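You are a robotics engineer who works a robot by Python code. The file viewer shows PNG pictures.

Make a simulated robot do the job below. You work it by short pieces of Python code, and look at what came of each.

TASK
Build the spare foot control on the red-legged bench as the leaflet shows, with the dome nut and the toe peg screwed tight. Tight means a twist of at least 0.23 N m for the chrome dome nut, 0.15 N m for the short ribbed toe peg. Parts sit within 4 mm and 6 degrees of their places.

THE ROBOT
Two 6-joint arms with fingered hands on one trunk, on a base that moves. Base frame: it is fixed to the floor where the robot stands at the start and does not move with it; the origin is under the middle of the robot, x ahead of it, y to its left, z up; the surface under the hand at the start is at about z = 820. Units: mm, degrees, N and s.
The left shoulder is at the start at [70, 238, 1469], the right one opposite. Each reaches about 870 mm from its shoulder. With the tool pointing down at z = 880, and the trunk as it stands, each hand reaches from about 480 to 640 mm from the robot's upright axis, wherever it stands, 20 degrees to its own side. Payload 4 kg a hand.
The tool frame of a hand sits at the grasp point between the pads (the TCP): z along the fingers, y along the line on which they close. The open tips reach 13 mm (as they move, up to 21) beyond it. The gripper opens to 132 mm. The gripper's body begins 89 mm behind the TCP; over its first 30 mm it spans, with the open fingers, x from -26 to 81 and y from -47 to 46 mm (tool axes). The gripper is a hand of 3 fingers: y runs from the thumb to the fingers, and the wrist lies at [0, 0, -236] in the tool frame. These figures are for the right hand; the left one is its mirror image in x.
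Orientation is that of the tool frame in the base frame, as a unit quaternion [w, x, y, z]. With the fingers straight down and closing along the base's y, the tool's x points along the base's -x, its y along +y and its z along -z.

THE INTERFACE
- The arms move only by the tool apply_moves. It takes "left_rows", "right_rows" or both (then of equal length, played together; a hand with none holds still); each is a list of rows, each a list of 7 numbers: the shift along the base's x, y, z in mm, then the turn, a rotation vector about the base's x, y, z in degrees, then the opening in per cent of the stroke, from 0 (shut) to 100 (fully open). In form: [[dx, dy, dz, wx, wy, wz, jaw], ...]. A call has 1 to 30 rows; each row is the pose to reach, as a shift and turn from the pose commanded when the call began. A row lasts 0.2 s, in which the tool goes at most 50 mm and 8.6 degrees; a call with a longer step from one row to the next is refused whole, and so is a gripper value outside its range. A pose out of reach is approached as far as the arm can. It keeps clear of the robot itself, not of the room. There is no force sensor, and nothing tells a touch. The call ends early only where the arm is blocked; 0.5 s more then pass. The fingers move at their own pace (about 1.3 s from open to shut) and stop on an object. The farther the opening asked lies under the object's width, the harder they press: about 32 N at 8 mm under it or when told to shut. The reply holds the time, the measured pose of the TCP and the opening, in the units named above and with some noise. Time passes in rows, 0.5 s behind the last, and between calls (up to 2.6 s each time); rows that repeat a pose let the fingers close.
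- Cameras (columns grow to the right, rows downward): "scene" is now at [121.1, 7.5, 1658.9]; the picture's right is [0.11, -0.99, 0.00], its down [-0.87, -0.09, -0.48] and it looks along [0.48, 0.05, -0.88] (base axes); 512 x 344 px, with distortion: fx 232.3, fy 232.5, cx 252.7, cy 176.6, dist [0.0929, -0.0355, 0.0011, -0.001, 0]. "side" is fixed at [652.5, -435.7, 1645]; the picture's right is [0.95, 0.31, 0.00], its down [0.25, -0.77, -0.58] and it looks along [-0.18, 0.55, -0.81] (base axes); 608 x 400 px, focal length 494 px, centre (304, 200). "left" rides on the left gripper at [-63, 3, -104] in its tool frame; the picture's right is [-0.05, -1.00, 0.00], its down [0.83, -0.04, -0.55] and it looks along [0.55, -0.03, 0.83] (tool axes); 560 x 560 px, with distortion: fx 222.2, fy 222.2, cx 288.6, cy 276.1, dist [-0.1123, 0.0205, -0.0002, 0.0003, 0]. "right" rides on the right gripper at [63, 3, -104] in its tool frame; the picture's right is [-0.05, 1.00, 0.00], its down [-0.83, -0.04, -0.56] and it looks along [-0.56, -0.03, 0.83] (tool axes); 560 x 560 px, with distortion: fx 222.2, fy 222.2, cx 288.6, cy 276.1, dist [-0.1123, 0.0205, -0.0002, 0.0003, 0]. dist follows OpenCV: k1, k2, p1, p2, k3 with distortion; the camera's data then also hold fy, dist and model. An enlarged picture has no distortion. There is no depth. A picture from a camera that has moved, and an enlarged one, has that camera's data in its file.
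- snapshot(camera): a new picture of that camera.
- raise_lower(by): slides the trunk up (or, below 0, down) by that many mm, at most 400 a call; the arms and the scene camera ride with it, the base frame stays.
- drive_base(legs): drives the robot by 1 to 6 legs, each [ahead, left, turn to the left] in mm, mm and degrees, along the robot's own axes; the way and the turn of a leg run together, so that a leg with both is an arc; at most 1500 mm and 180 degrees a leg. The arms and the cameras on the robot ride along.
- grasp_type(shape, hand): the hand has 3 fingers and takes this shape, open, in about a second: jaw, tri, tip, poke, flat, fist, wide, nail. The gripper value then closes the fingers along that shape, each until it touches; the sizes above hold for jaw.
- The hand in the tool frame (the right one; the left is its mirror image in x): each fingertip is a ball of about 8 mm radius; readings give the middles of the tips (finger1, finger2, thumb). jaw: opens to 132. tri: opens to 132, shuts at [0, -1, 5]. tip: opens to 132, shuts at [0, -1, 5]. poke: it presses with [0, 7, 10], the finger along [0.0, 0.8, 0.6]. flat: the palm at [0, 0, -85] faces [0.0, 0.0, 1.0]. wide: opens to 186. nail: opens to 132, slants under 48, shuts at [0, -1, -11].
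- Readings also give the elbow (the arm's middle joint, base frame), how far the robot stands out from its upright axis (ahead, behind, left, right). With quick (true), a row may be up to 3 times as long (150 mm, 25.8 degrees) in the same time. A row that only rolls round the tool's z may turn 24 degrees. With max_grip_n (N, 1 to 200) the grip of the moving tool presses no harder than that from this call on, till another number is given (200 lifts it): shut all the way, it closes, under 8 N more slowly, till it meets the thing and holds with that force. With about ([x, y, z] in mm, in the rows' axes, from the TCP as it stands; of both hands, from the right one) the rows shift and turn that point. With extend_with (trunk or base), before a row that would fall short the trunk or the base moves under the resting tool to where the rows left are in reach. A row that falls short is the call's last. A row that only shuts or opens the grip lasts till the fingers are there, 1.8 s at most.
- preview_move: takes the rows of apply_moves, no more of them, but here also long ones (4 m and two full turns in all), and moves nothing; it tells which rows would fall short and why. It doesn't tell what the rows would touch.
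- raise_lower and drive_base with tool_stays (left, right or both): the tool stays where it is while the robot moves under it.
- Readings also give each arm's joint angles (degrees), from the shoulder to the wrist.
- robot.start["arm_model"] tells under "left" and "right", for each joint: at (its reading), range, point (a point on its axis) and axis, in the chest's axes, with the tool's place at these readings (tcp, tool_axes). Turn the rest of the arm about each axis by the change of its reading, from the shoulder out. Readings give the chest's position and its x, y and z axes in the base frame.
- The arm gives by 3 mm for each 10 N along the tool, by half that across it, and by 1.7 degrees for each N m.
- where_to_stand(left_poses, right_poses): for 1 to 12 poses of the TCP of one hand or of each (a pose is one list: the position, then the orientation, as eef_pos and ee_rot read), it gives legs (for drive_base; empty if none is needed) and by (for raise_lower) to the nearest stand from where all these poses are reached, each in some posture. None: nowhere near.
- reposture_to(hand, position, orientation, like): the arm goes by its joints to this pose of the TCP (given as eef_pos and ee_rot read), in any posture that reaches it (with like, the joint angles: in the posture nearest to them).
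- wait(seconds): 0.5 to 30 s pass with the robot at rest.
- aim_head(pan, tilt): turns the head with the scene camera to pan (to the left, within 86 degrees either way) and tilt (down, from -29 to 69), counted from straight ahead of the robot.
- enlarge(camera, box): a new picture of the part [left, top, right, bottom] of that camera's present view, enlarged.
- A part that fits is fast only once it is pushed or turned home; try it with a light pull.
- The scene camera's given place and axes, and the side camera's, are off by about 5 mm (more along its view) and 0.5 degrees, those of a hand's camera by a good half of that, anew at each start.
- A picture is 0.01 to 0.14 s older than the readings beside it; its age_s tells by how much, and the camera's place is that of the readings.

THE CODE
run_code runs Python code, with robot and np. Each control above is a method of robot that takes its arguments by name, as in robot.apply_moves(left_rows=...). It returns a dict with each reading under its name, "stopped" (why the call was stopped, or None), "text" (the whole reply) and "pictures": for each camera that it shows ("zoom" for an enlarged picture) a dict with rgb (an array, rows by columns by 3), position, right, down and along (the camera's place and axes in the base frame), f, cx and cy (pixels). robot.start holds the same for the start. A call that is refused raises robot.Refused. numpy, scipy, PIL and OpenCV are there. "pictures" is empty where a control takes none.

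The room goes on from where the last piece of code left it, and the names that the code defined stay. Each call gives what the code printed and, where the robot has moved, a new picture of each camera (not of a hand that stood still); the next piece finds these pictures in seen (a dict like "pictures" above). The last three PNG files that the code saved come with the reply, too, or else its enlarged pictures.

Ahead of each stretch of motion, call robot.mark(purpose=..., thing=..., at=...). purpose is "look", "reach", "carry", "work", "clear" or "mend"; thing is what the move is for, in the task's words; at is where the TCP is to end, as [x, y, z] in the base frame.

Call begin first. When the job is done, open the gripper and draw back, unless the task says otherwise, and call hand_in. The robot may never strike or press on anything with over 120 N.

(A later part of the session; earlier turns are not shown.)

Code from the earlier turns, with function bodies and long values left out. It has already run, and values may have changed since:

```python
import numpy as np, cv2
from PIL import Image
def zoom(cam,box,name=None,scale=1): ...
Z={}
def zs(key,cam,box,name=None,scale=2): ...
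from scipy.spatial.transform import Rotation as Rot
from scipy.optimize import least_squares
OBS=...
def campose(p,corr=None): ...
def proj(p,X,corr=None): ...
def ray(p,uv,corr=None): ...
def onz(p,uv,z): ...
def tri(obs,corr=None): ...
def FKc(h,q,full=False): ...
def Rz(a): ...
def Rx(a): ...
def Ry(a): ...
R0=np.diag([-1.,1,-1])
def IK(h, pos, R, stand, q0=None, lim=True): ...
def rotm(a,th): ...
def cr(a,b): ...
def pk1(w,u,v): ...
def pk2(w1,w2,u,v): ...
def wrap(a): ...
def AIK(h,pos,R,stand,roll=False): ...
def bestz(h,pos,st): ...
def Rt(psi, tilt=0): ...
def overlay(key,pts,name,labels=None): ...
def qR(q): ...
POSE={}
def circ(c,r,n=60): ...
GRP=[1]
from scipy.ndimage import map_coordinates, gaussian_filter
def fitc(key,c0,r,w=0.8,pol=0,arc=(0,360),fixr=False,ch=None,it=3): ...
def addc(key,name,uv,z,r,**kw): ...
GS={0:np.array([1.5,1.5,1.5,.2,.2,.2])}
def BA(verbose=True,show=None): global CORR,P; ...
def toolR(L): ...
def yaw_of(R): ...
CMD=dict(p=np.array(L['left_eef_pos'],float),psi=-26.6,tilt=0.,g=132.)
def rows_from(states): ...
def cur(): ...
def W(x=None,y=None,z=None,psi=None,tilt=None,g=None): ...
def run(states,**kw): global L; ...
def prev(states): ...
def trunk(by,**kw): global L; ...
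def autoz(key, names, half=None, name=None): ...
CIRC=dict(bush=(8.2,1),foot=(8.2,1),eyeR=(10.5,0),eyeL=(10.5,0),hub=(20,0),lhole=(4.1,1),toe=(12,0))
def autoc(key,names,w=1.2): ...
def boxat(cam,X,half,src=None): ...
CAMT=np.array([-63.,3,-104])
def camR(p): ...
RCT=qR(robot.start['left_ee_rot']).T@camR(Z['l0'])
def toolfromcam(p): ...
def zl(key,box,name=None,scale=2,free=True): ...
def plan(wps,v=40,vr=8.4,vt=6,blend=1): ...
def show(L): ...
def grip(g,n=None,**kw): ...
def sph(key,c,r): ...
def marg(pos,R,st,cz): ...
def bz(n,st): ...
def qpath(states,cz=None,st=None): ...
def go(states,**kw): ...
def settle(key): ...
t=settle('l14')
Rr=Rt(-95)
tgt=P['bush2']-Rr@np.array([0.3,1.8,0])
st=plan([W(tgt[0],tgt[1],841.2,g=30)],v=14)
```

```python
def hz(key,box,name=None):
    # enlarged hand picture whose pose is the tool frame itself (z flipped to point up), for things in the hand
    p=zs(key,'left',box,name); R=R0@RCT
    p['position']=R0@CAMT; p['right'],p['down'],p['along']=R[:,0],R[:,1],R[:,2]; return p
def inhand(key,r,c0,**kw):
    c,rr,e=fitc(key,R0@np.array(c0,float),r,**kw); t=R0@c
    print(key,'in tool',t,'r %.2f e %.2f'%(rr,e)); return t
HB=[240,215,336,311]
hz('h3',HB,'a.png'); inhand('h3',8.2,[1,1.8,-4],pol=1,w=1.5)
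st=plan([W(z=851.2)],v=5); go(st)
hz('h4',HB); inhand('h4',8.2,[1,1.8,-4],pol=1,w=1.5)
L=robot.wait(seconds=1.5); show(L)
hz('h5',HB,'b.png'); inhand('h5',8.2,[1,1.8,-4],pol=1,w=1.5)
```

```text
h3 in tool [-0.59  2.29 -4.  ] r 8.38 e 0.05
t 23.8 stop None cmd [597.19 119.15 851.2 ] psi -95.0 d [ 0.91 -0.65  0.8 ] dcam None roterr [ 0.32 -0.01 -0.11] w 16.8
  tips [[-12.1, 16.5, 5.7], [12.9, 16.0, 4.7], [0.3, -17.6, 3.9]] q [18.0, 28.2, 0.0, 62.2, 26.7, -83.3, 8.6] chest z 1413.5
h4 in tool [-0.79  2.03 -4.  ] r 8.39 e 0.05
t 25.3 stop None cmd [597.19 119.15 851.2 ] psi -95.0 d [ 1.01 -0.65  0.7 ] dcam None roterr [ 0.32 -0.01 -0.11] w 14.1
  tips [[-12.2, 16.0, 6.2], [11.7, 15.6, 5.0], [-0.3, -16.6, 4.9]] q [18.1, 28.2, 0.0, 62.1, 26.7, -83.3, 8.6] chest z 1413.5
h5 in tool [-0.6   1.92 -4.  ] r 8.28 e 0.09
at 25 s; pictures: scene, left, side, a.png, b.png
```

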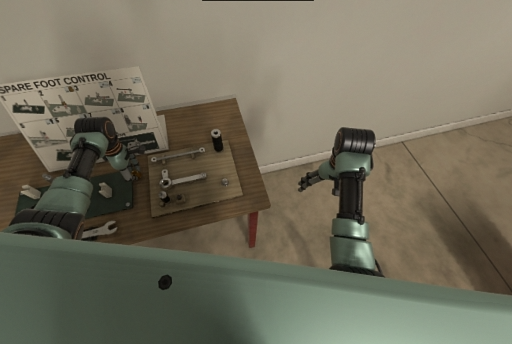

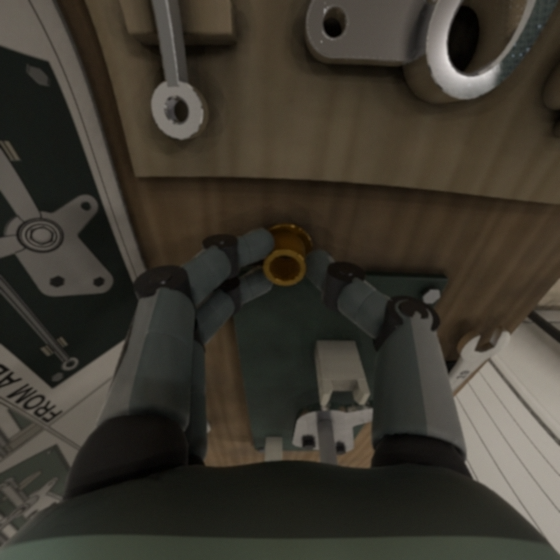

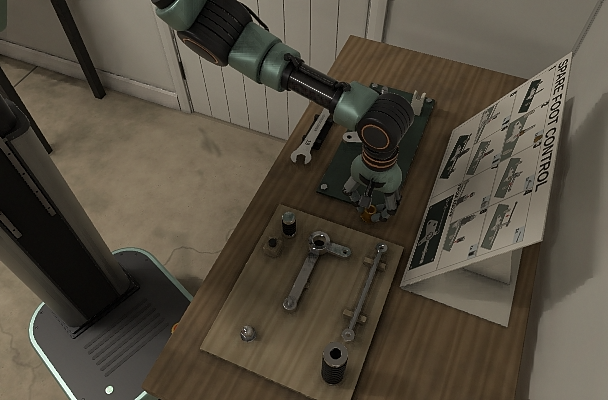

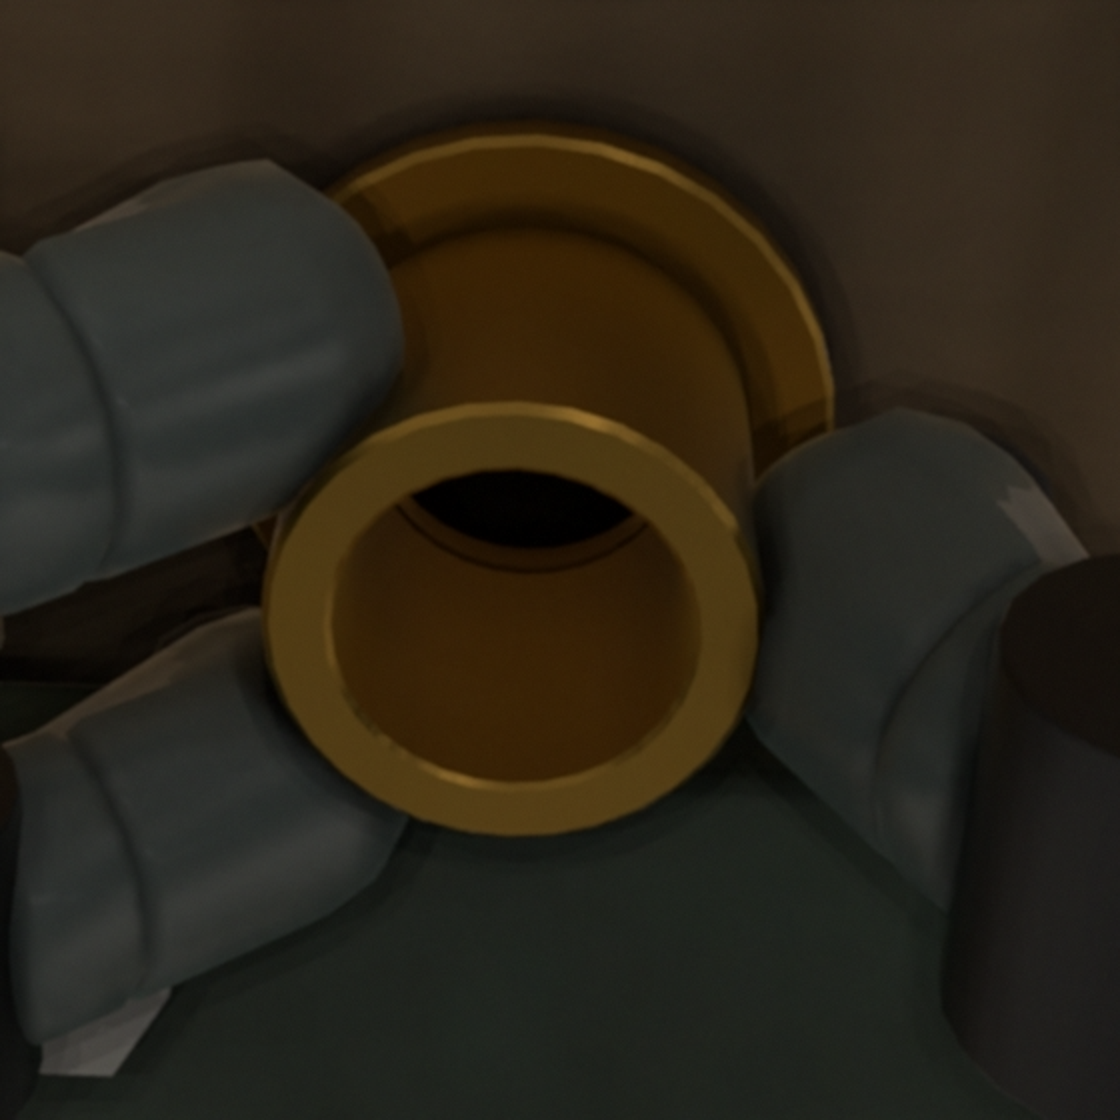

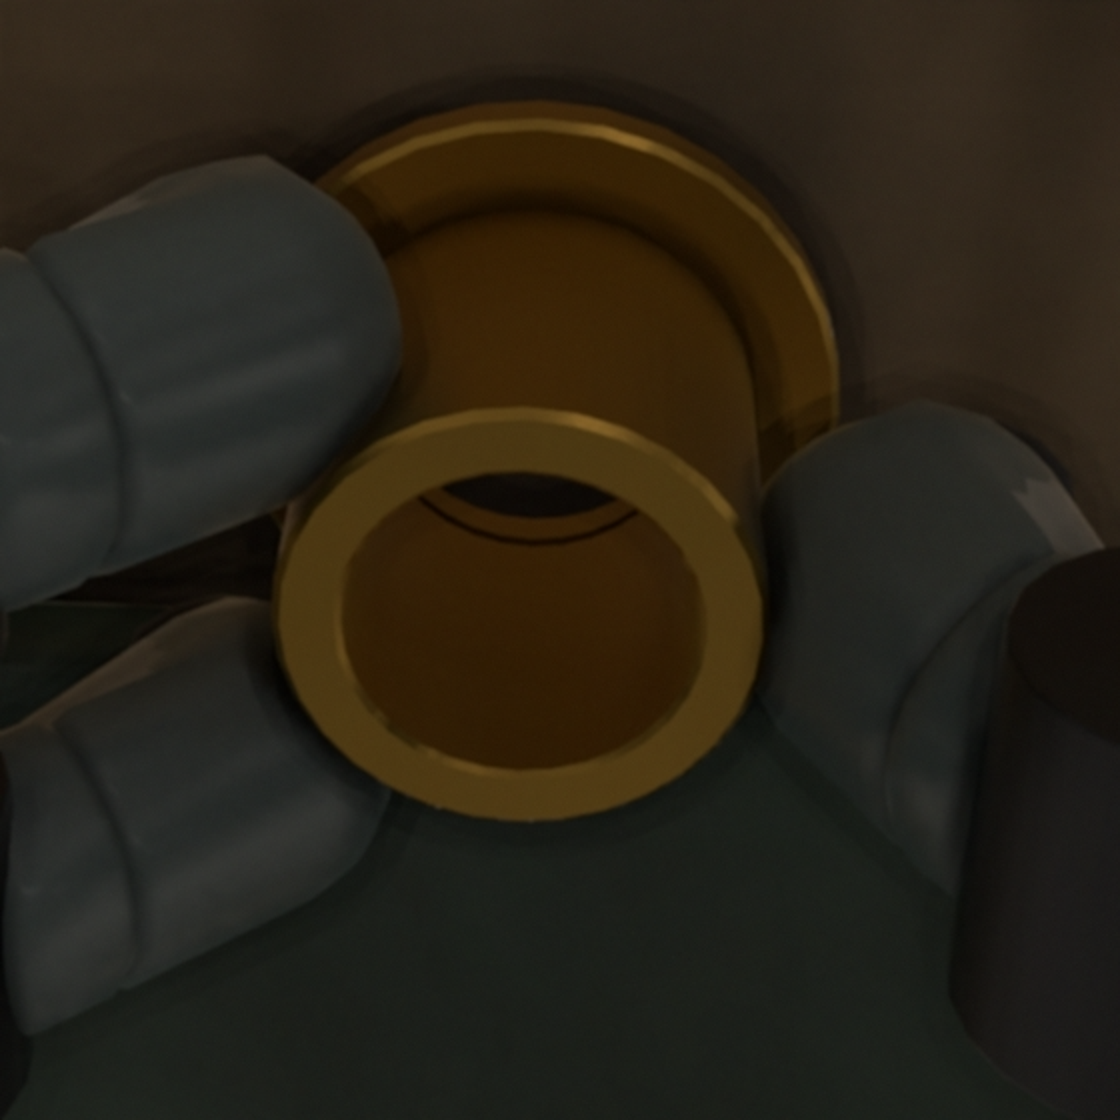

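```python
def model_pts(x,h,r,t):
    R=Rot.from_rotvec([np.radians(x[3]),np.radians(x[4]),0]).as_matrix()
    return x[:3]+np.stack([r*np.cos(t),r*np.sin(t),h+0*t+0*r],-1)@R.T
def fitm(keys,x0,circles,w=0.8,it=5,fix=(),name=None,fitr=False):
    # circles: per key list of (h,r,arc0,arc1,pol)
    if isinstance(keys,str): keys=[keys]; circles=[circles]
    x=np.array(x0,float); free=[i for i in range(5) if i not in fix]
    G={k:gaussian_filter(Z[k]['rgb'].astype(float).mean(2),0.8) for k in keys}
    for k_ in range(it):
        data=[]
        for key,cs in zip(keys,circles):
            p=Z[key]
            for (h,r,a0,a1,pol) in cs:
                t=np.radians(np.linspace(a0,a1,max(8,int((a1-a0)/4)),endpoint=False))
                u=proj(p,model_pts(x,h,r,t)); u2=proj(p,model_pts(x,h,r,t+0.01)); tg=u2-u; n=np.c_[tg[:,1],-tg[:,0]]; n/=np.linalg.norm(n,axis=1)[:,None]
                cen=proj(p,model_pts(x,h,0.,t[:1]))[0]; n*=np.sign(((u-cen)*n).sum(1))[:,None]
                C,_=campose(p); k=p['f']*p['scale']/np.linalg.norm(x[:3]-C)
                s=np.linspace(-w,w,41)*k
                q=(u[:,None]+n[:,None]*s[None,:,None])/p['scale']-.5
                v=map_coordinates(G[key],[q[...,1],q[...,0]],order=3,mode='nearest'); gr=np.gradient(v,axis=1); gr=np.abs(gr) if pol==0 else gr*pol
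                j=gr[:,1:-1].argmax(1)+1; wt=np.clip(gr[np.arange(len(t)),j],0,None); wt=np.sqrt(np.minimum(wt/(np.median(wt)+1e-9),1.5))
                data.append((p,h,r,t,u+n*s[j][:,None],n,wt/k))
        def f(y):
            xx=x.copy();xx[free]=y
            return np.concatenate([((proj(p,model_pts(xx,h,r,t))-e)*n).sum(1)*wt for p,h,r,t,e,n,wt in data])
        so=least_squares(f,x[free],loss='cauchy',f_scale=0.1); x[free]=so.x; w=max(w*0.7,0.3)
    if name: overlay(keys[0],[model_pts(x,h,r,np.radians(np.linspace(a0,a1,60))) for (h,r,a0,a1,pol) in circles[0]],name)
    return x,float(np.median(np.abs(so.fun)))
# in the hand pictures the camera is at +x
BUSH=[(0,8.25,0,360,1),(-0.3,11.4,120,240,-1),(-21.0,15.5,-30,60,0)]
for k in ['h3','h4','h5']:
    print(k,fitm(k,[0.6,2,4,0,0 if k=='h3' else -2],BUSH,name='a.png' if k=='h3' else 'b.png'))
```

```text
h3 (array([ 1.31,  2.33,  5.17, -1.28,  0.59]), 0.046211895649907894)
h4 (array([ 1.39,  2.07,  4.97, -0.17,  0.93]), 0.038605207615885075)
h5 (array([ 0.86,  1.97,  4.03, -1.1 , -2.7 ]), 0.055134565783680305)
at 25 s; pictures: a.png, b.png
```

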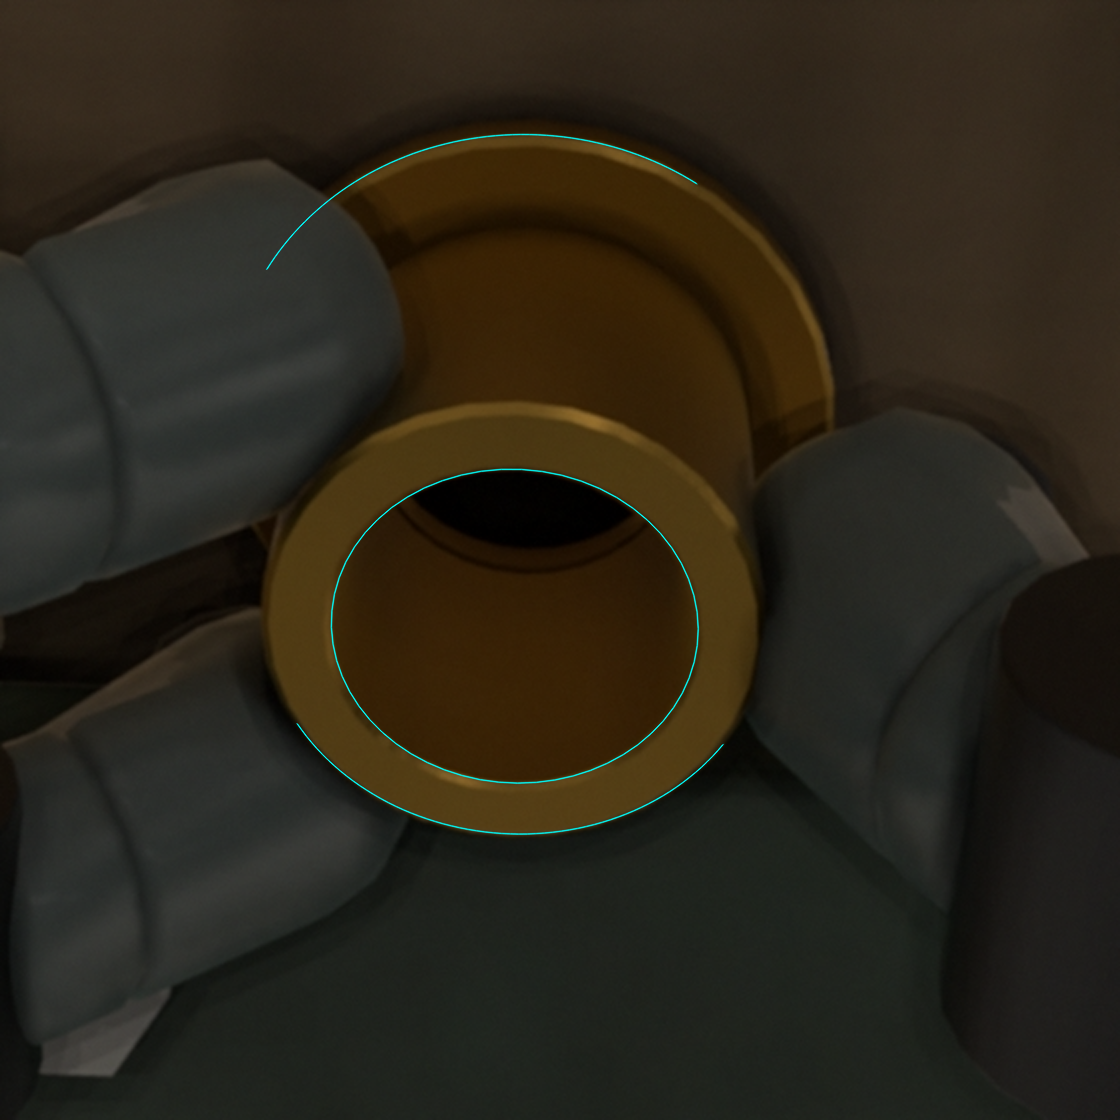

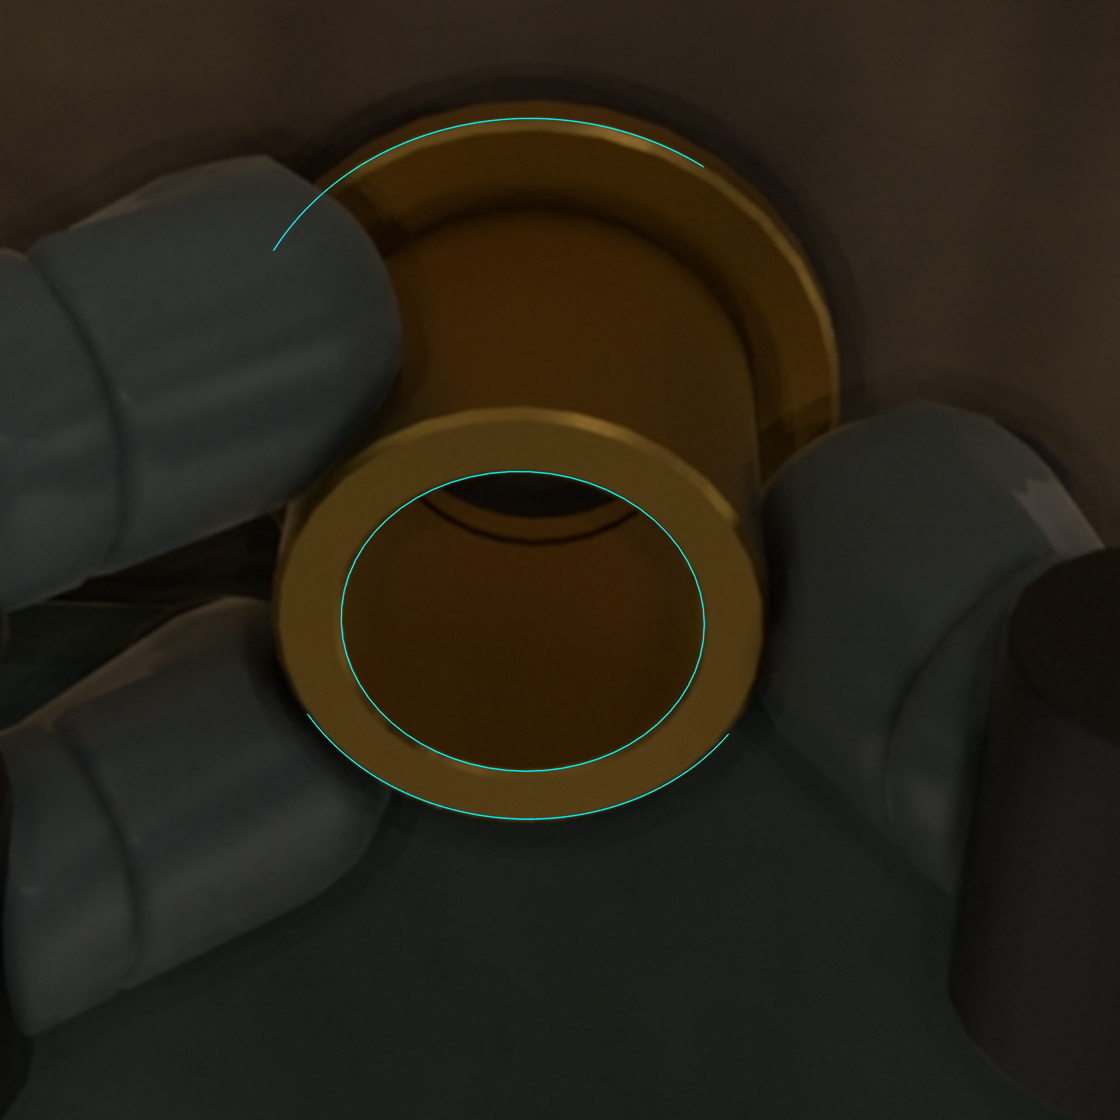

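```python
hz('h6',HB); x6,_=fitm('h6',[0.86,1.97,4.03,-1.1,-2.7],BUSH); print(x6)
grip(11)
hz('h7',HB,'a.png'); x7,_=fitm('h7',x6,BUSH,w=1.5); print(x7,_)
L=robot.wait(seconds=1.5); show(L)
hz('h8',HB,'b.png'); x8,_=fitm('h8',x7,BUSH,w=1.5); print(x8,_)
```

```text
[ 0.86  1.96  4.03 -1.11 -2.68]
t 26.2 stop None cmd [597.19 119.15 851.2 ] psi -95.0 d [ 1.01 -0.65  0.7 ] dcam None roterr [ 0.33  0.15 -0.11] w 14.7
  tips [[-11.8, 15.3, 5.2], [11.1, 14.0, 3.0], [0.4, -15.2, 3.9]] q [18.1, 28.2, 0.0, 62.1, 26.7, -83.3, 8.6] chest z 1413.5
[ 1.06  2.43  4.8  -2.01 -1.63] 0.0424051207619108
t 27.7 stop None cmd [597.19 119.15 851.2 ] psi -95.0 d [ 1.01 -0.65  0.7 ] dcam None roterr [ 0.32 -0.01 -0.11] w 13.8
  tips [[-11.7, 14.7, 5.8], [11.8, 15.7, 4.6], [-0.1, -15.6, 3.7]] q [18.1, 28.2, 0.0, 62.1, 26.7, -83.3, 8.6] chest z 1413.5
[ 1.    2.22  4.36 -2.02 -2.06] 0.05113776680963181
at 28 s; pictures: scene, side, a.png, b.png
```

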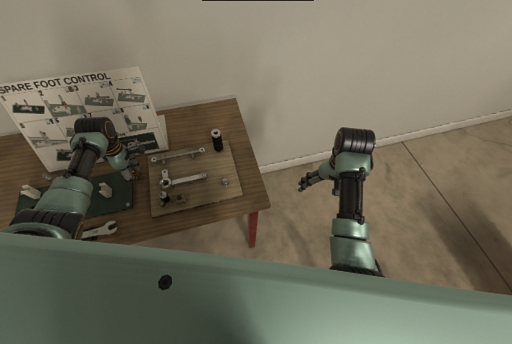

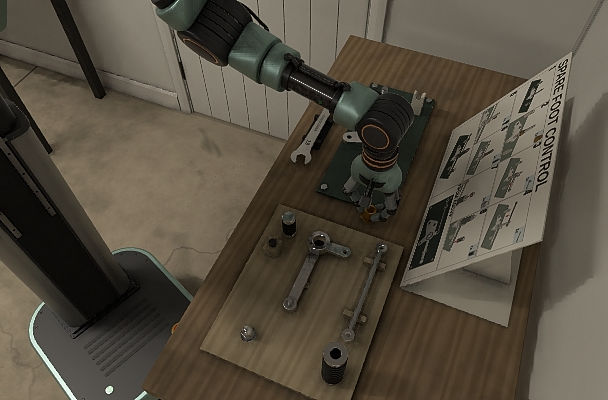

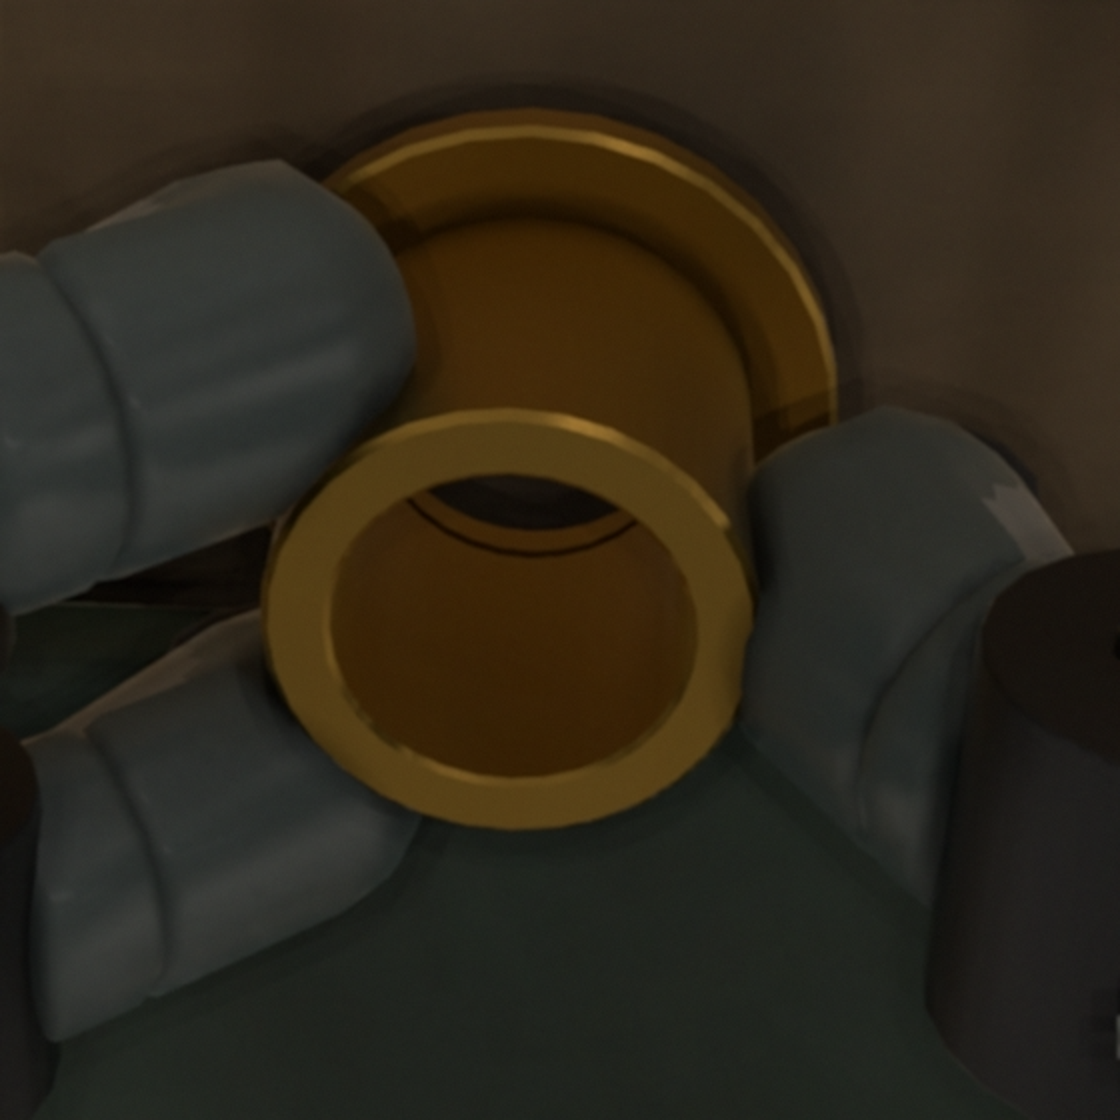

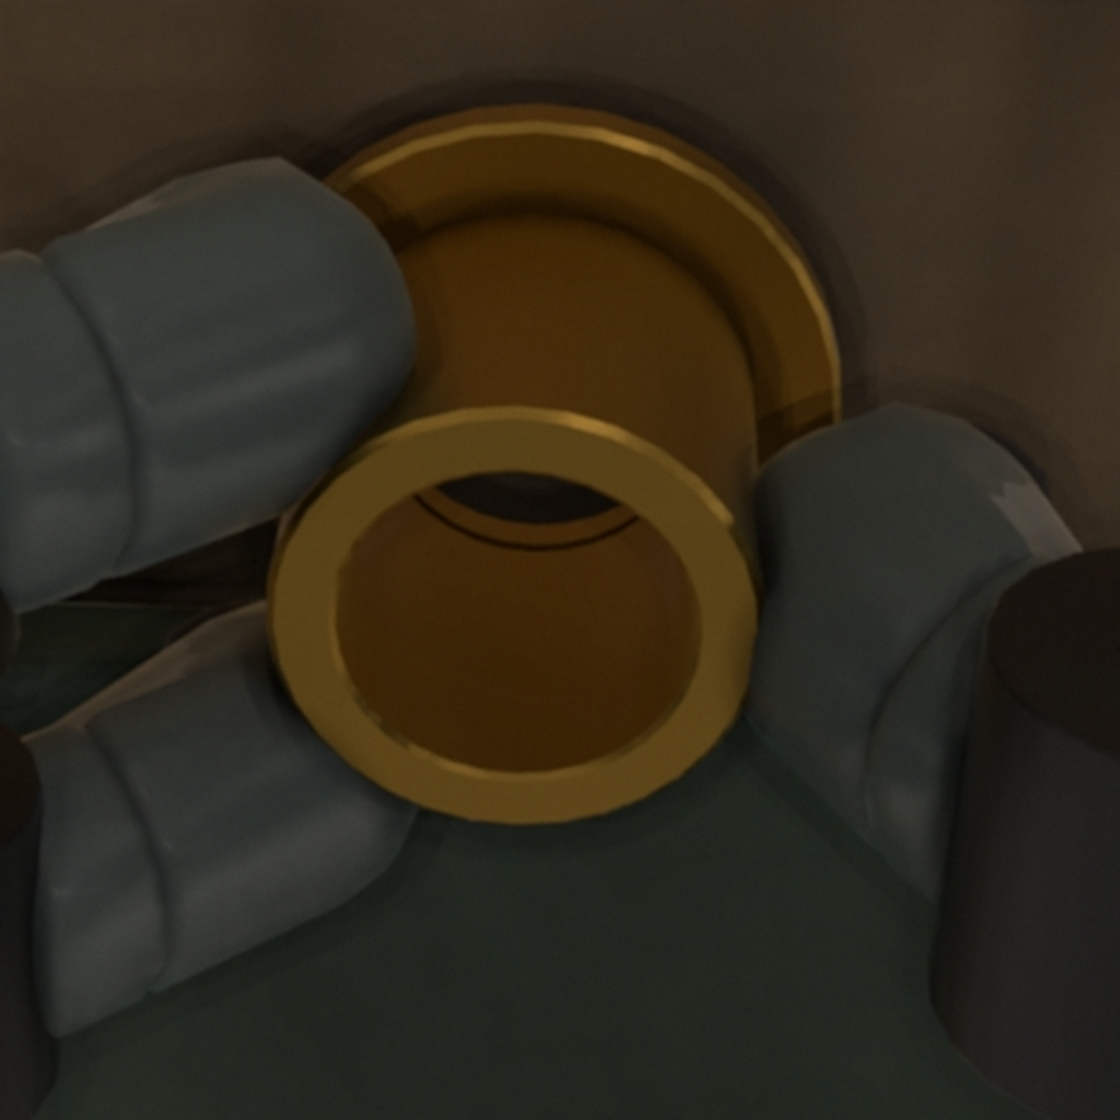

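```python
robot.mark(purpose='carry',thing='brass bush',at=[570,301,1032])
trunk(78)
L=robot.drive_base(legs=[[0,0,5.5]]); GRP[0]+=1
print(L['robot x, y, heading'],L['left_eef_pos'],L['chest position'],L['left_grip_width'])
R=toolR(L); CMD['psi']=yaw_of(R)+0.1; CMD['p']=np.array(L['left_eef_pos'],float)
ST=(L['robot x, y, heading'][0]+1,L['robot x, y, heading'][1],L['robot x, y, heading'][2])
st=plan([W(573,215,1000,-130),W(570,275,1036,-170),W(570,302,1034,-180)],v=[25,20,10])
print(qpath(st)[[0,5,-1]]); go(st);
```

```text
t 29.2 stop None cmd [597.19 119.15 929.2 ] psi -95.0 d [ 2.31 -0.95  0.6 ] dcam None roterr [ 0.25  0.07 -0.11] w 13.8
  tips [[-11.7, 14.7, 5.8], [11.8, 15.7, 4.6], [-0.1, -15.6, 3.7]] q [17.8, 28.3, 0.0, 62.8, 26.9, -83.7, 8.8] chest z 1488.2
[-50.4, -87.0, -21.2] [575.8, 177.7, 930.9] [-43.9, -88.0, 1488.3] 13.8
[[ 17.92  29.1    0.    62.96  27.7  -84.2    4.98  30.8 ]
 [ 14.21  38.72   0.    73.8   37.33 -91.59 -32.04  23.41]
 [ 10.64  50.92   0.    71.35  49.72 -88.83 -83.18  26.17]]
t 33.6 stop None cmd [ 570.  302. 1034.] psi -180.0 d [0.1 1.8 0.8] dcam None roterr [ 0.    0.   -0.23] w 13.7
  tips [[-12.4, 15.0, 5.2], [12.2, 14.1, 4.1], [-0.1, -15.6, 3.7]] q [9.6, 51.7, 0.0, 72.9, 50.7, -88.6, -82.4] chest z 1489.6
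at 34 s; pictures: scene, right, left, side
```

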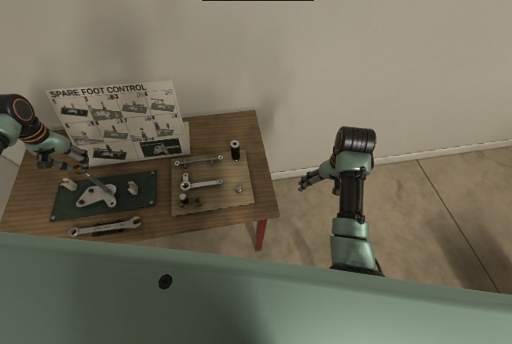

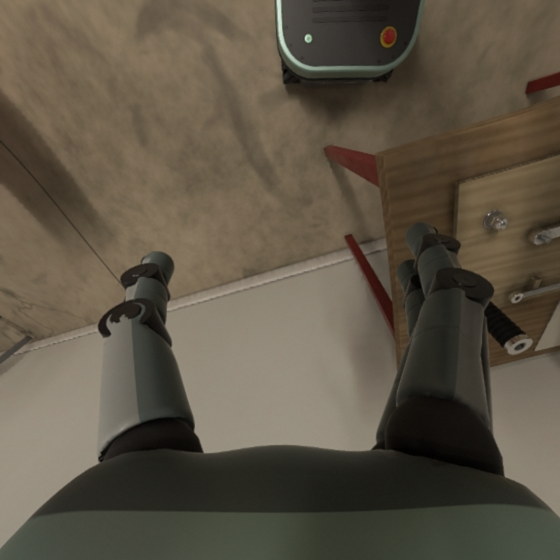

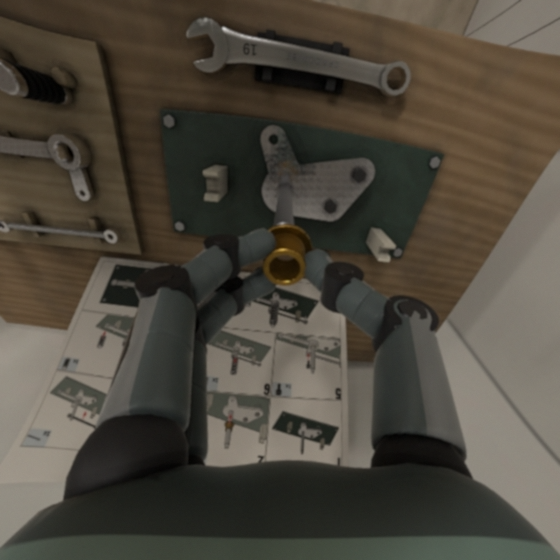

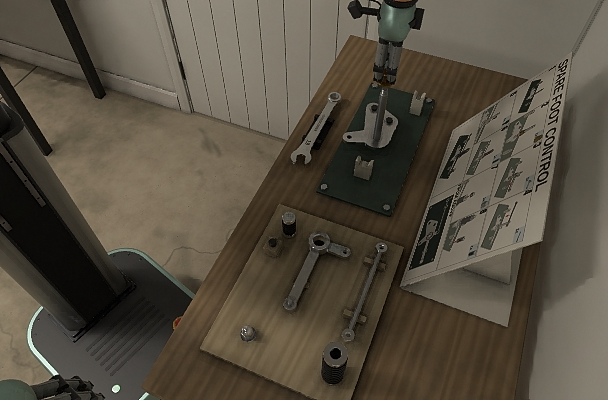

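```python
from scipy.optimize import minimize
def hexpts(c,R_,a):
    t=np.radians(a+np.arange(7)*60); V=np.c_[np.cos(t),np.sin(t),0*t]*R_
    s=np.linspace(.15,.85,8); E=np.concatenate([V[i]+np.outer(s,V[i+1]-V[i]) for i in range(6)])
    N=np.concatenate([np.tile((V[i]+V[i+1])/np.linalg.norm(V[i]+V[i+1]),(8,1)) for i in range(6)])
    return c+E,N,c+V
def fithex(key,c0,R_=7.5,a0=None,rng=2.5,pol=-1):
    p=Z[key]; g=gaussian_filter(p['rgb'].astype(float).mean(2),1.0)
    def sc(x,d=0.25):
        E,N,_=hexpts(np.array([x[0],x[1],c0[2]]),x[3],x[2])
        u=proj(p,np.r_[E+N*d,E-N*d])/p['scale']-.5; v=map_coordinates(g,[u[:,1],u[:,0]],order=1,mode='nearest'); dv=pol*(v[:48]-v[48:])
        return -np.sum(np.sign(dv)*np.sqrt(np.abs(dv)))
    best=min((sc([c0[0]+dx,c0[1]+dy,a,R_],0.6),dx,dy,a) for dx in np.arange(-rng,rng+.1,.6) for dy in np.arange(-rng,rng+.1,.6) for a in ([a0] if a0 is not None else range(0,60,10)))
    x0=np.array([c0[0]+best[1],c0[1]+best[2],best[3],R_])
    s=minimize(sc,x0,method='Nelder-Mead',options=dict(initial_simplex=np.r_[[x0],x0+np.diag([.4,.4,4,.3])],xatol=.01,fatol=.01))
    return np.array([s.x[0],s.x[1],c0[2]]),s.x[2],s.x[3],-s.fun
HEXA={}
def look(names,tag,half=48,free=False,verbose=True):
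    src=robot.snapshot(camera='left')['pictures']['left']; ims=[]; keys=[]
    for n in names:
        key=tag+'_'+n; zl(key,boxat('left',P[n],half,src),free=free); keys.append(key)
        if n in('bNR','bFR','bNL','bFL'):
            c,a,R_,s=fithex(key,P[n],7.4,HEXA.get(n)); HEXA.setdefault(n,a); poly=hexpts(c,R_,a)[2]; info='a %.1f R %.2f s %.0f'%(a,R_,s)
        else:
            r,pol=CIRC[n]
            c,rr,e=fitc(key,P[n],r,pol=pol,w=2.2,it=5); poly=circ(c,rr); info='r %.2f e %.2f'%(rr,e)
        OBS[key]={n:tuple(proj(Z[key],c))}
        if verbose: print(n,c-P[n],info)
        overlay(key,[poly],'t.png'); im=np.array(Image.open('t.png')); u=proj(Z[key],c).astype(int); u=np.clip(u,180,940); ims.append(im[u[1]-180:u[1]+180,u[0]-180:u[0]+180])
    import os; os.remove('t.png')
    while len(ims)%3: ims.append(ims[0]*0)
    Image.fromarray(np.vstack([np.hstack(ims[i:i+3]) for i in range(0,len(ims),3)])).save('c.png')
    return keys
def pnp(keys,rot=0.04):
    # shift (base frame) and small turn of the hand camera that fit the landmarks
    def f(x):
        r=[]
        for k in keys:
            p=Z[k];C,R=campose(p);R=Rot.from_rotvec(np.radians(x[3:])).as_matrix()@R
            for n,uv in OBS[k].items():
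                y=(P[n]-C-x[:3])@R; r+=list(((p['f']*y[:2]/y[2]+[p['cx'],p['cy']])*p['scale']-uv)*y[2]/(p['f']*p['scale'])/0.12)
        return np.r_[r,x[:3]/3,x[3:]/rot]
    s=least_squares(f,np.zeros(6),loss='soft_l1'); t=Z[keys[0]]['tcp']+s.x[:3]
    for k in keys:
        GS[Z[k]['grp']]=np.array([1.3,1.3,1.3,.04,.04,.04])
    print('pnp tcp',t,'minus cmd',t-CMD['p'],'rot',s.x[3:],'res mm',np.round(s.fun[:-6]*0.12,2))
    return t
CIRC['bhole']=(5.3,1); CIRC['lhole']=(4.25,1)
ks=look(['bNR','bFR','bNL','bhole','eyeL','lhole'],'p1'); t=pnp(ks)
hz('h9',HB); x9,_=fitm('h9',x8,BUSH,w=1.5,name='a.png'); print(x9,_)
zs('d10','side',[365,66,405,106],'b.png')
```

```text
bNR [-1.19 -0.74  0.  ] a -4.8 R 7.04 s 292
bFR [-0.55 -1.01  0.  ] a -5.2 R 7.11 s 280
bNL [-0.71  0.97  0.  ] a 54.5 R 7.12 s 288
bhole [-0.96 -0.13  0.  ] r 5.41 e 0.02
eyeL [-0.51 -1.25  0.  ] r 10.27 e 0.08
lhole [-1.13 -1.03  0.  ] r 4.24 e 0.03
pnp tcp [ 570.25  303.8  1033.33] minus cmd [ 0.25  1.8  -0.67] rot [-0.05 -0.01  0.04] res mm [ 0.09  0.06  0.2  -0.02 -0.02 -0.05 -0.02 -0.01 -0.05 -0.1  -0.13  0.22]
[ 0.54  2.03  3.35 -1.39  0.66] 0.04719784386373405
at 34 s; pictures: c.png, a.png, b.png
```

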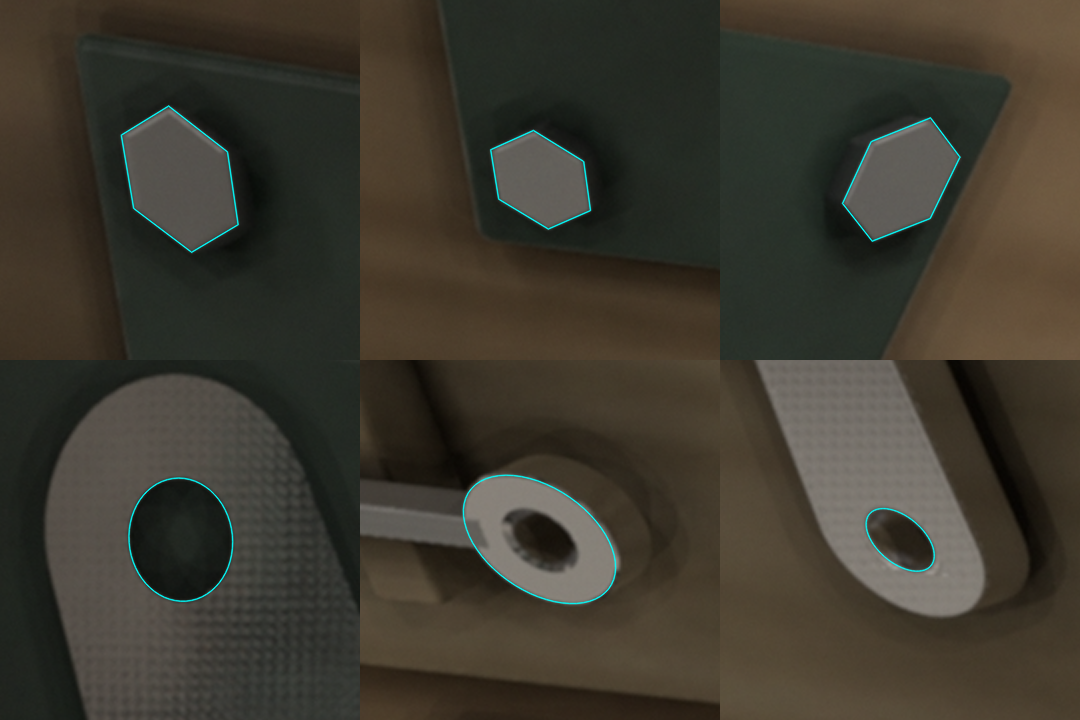

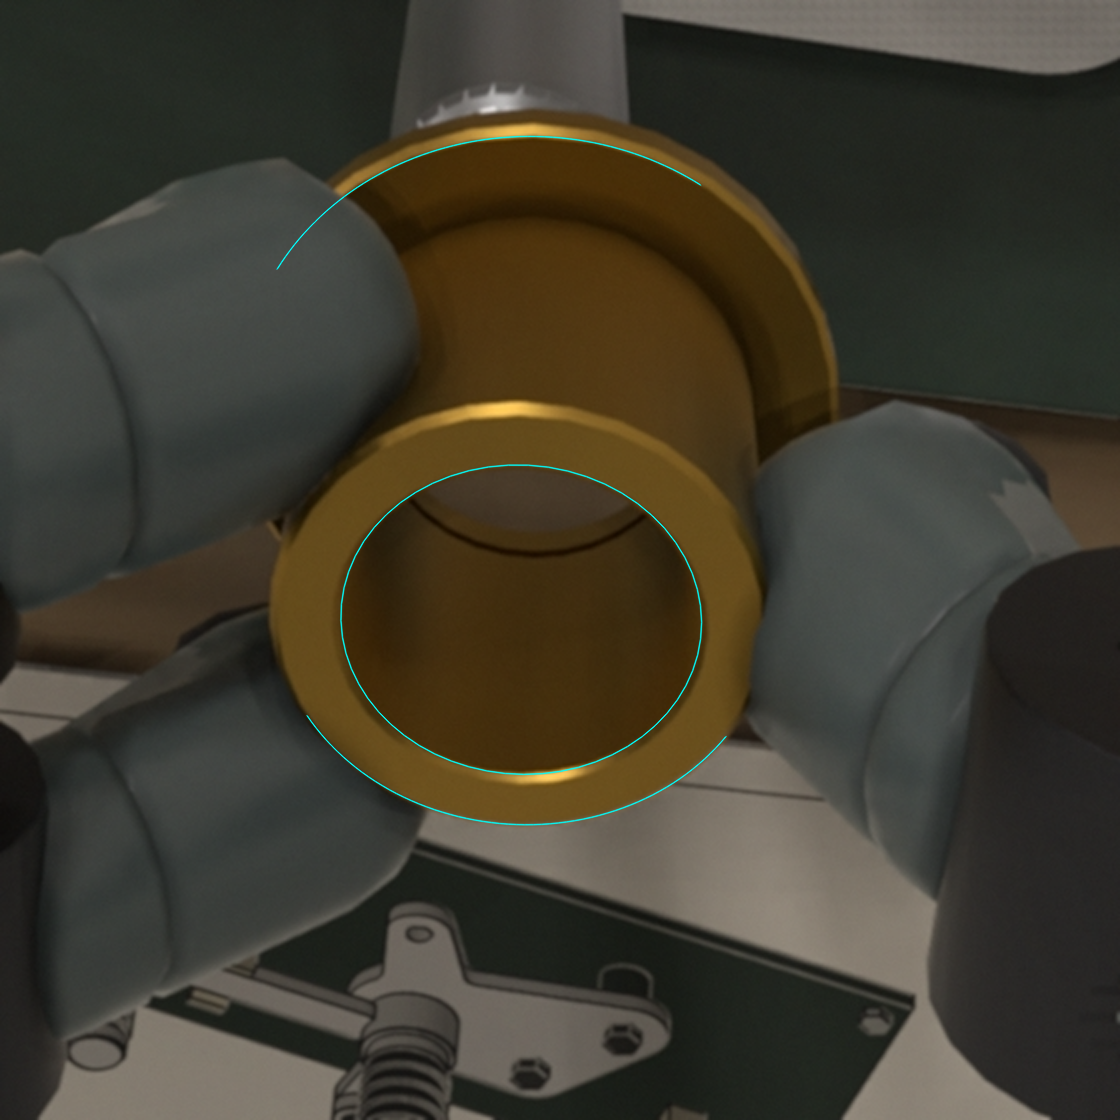

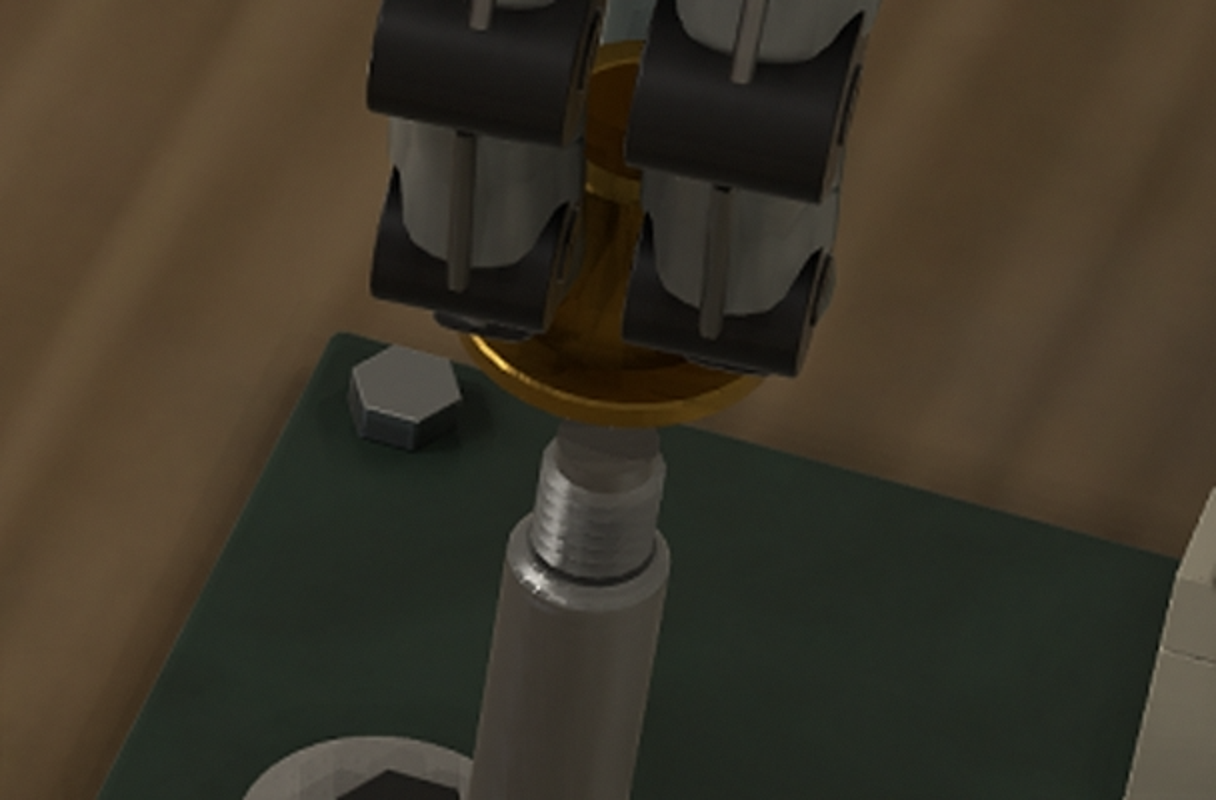

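```python
BUSH=[(0,8.25,0,360,1),(-0.3,11.4,120,240,-1),(-21.0,15.5,-60,30,-1)]
x9,_=fitm('h9',x8,BUSH,w=1.0); print(x9,_)
def tobase(v,t,R): return t+R@R0@np.array(v)
R=Z[ks[0]]['R']
bot=tobase(model_pts(x9,-24.,0.,np.zeros(1))[0],t,R); print('bottom',bot,'post',P['post'])
cf,rr,e=fitc('d10',bot+[0,0,3],15.6,arc=(225,320),fixr=True,pol=-1,w=1.5); print(cf,e)
cp,rr,e=fitc('d10',P['post']+[0,0,-15.5],8,arc=(200,350),fixr=True,w=0.6); print(cp,e)
overlay('d10',[circ(bot,15.8),circ(bot+[0,0,3],15.6),circ(P['post'],5),circ(P['post']+[0,0,-15.5],8)],'b.png')
```

```text
[ 1.62  1.98  5.25 -3.2  -0.72] 0.04855806188583128
bottom [ 568.31  303.11 1014.63] post [569.9  300.06 999.87]
[ 568.43  304.26 1017.63] 0.30163329304021247
[569.84 301.27 984.37] 0.02662552995576315
at 34 s; pictures: b.png
```

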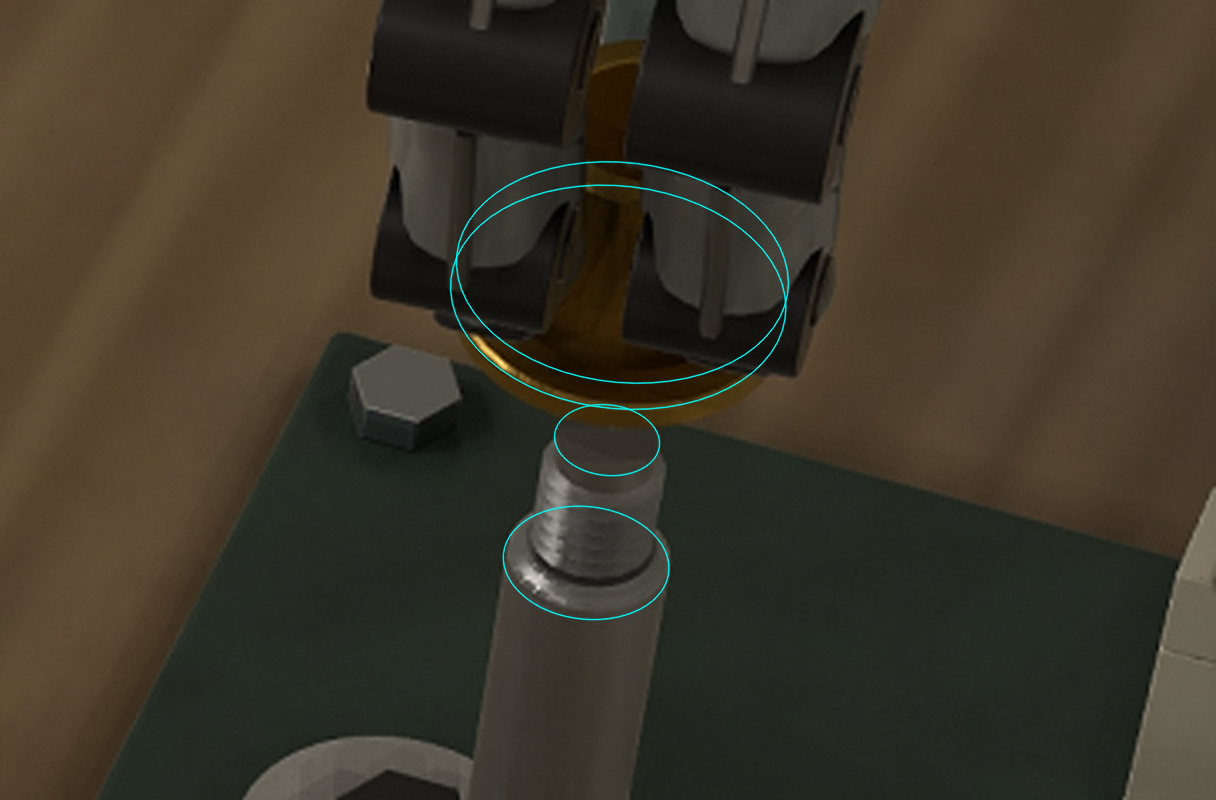

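```python
def asbase(key,new,t,R):
    p=dict(Z[key]); Rc=R@RCT; p['position']=t+R@CAMT; p['right'],p['down'],p['along']=Rc[:,0],Rc[:,1],Rc[:,2]; Z[new]=p
asbase('h9','h9b',t,R)
B1=[(0,8.25,0,360,1),(-0.3,11.4,-60,60,-1),(-21.0,15.5,120,210,-1)]
B2=[(-24,15.8,225,320,-1)]
x,e=fitm(['d10','h9b'],[569.6,301.8,1036.8,2,1],[B2,B1],w=0.8,name='b.png'); print(x,e,model_pts(x,-24.,0.,np.zeros(1)))
overlay('h9b',[model_pts(x,h,r,np.radians(np.linspace(0,360,60))) for h,r in [(0,8.25),(-.3,11.5),(-21,15.5),(-21,11.5),(-24,15.8),(-22.5,8.25)]]+[circ([569.9,300.06,z],8) for z in (986,976,966)],'a.png')
```

```text
[ 569.19  301.76 1037.53    1.14    0.95] 0.03684091414377344 [[ 568.8   302.24 1013.54]]
at 34 s; pictures: b.png, a.png
```

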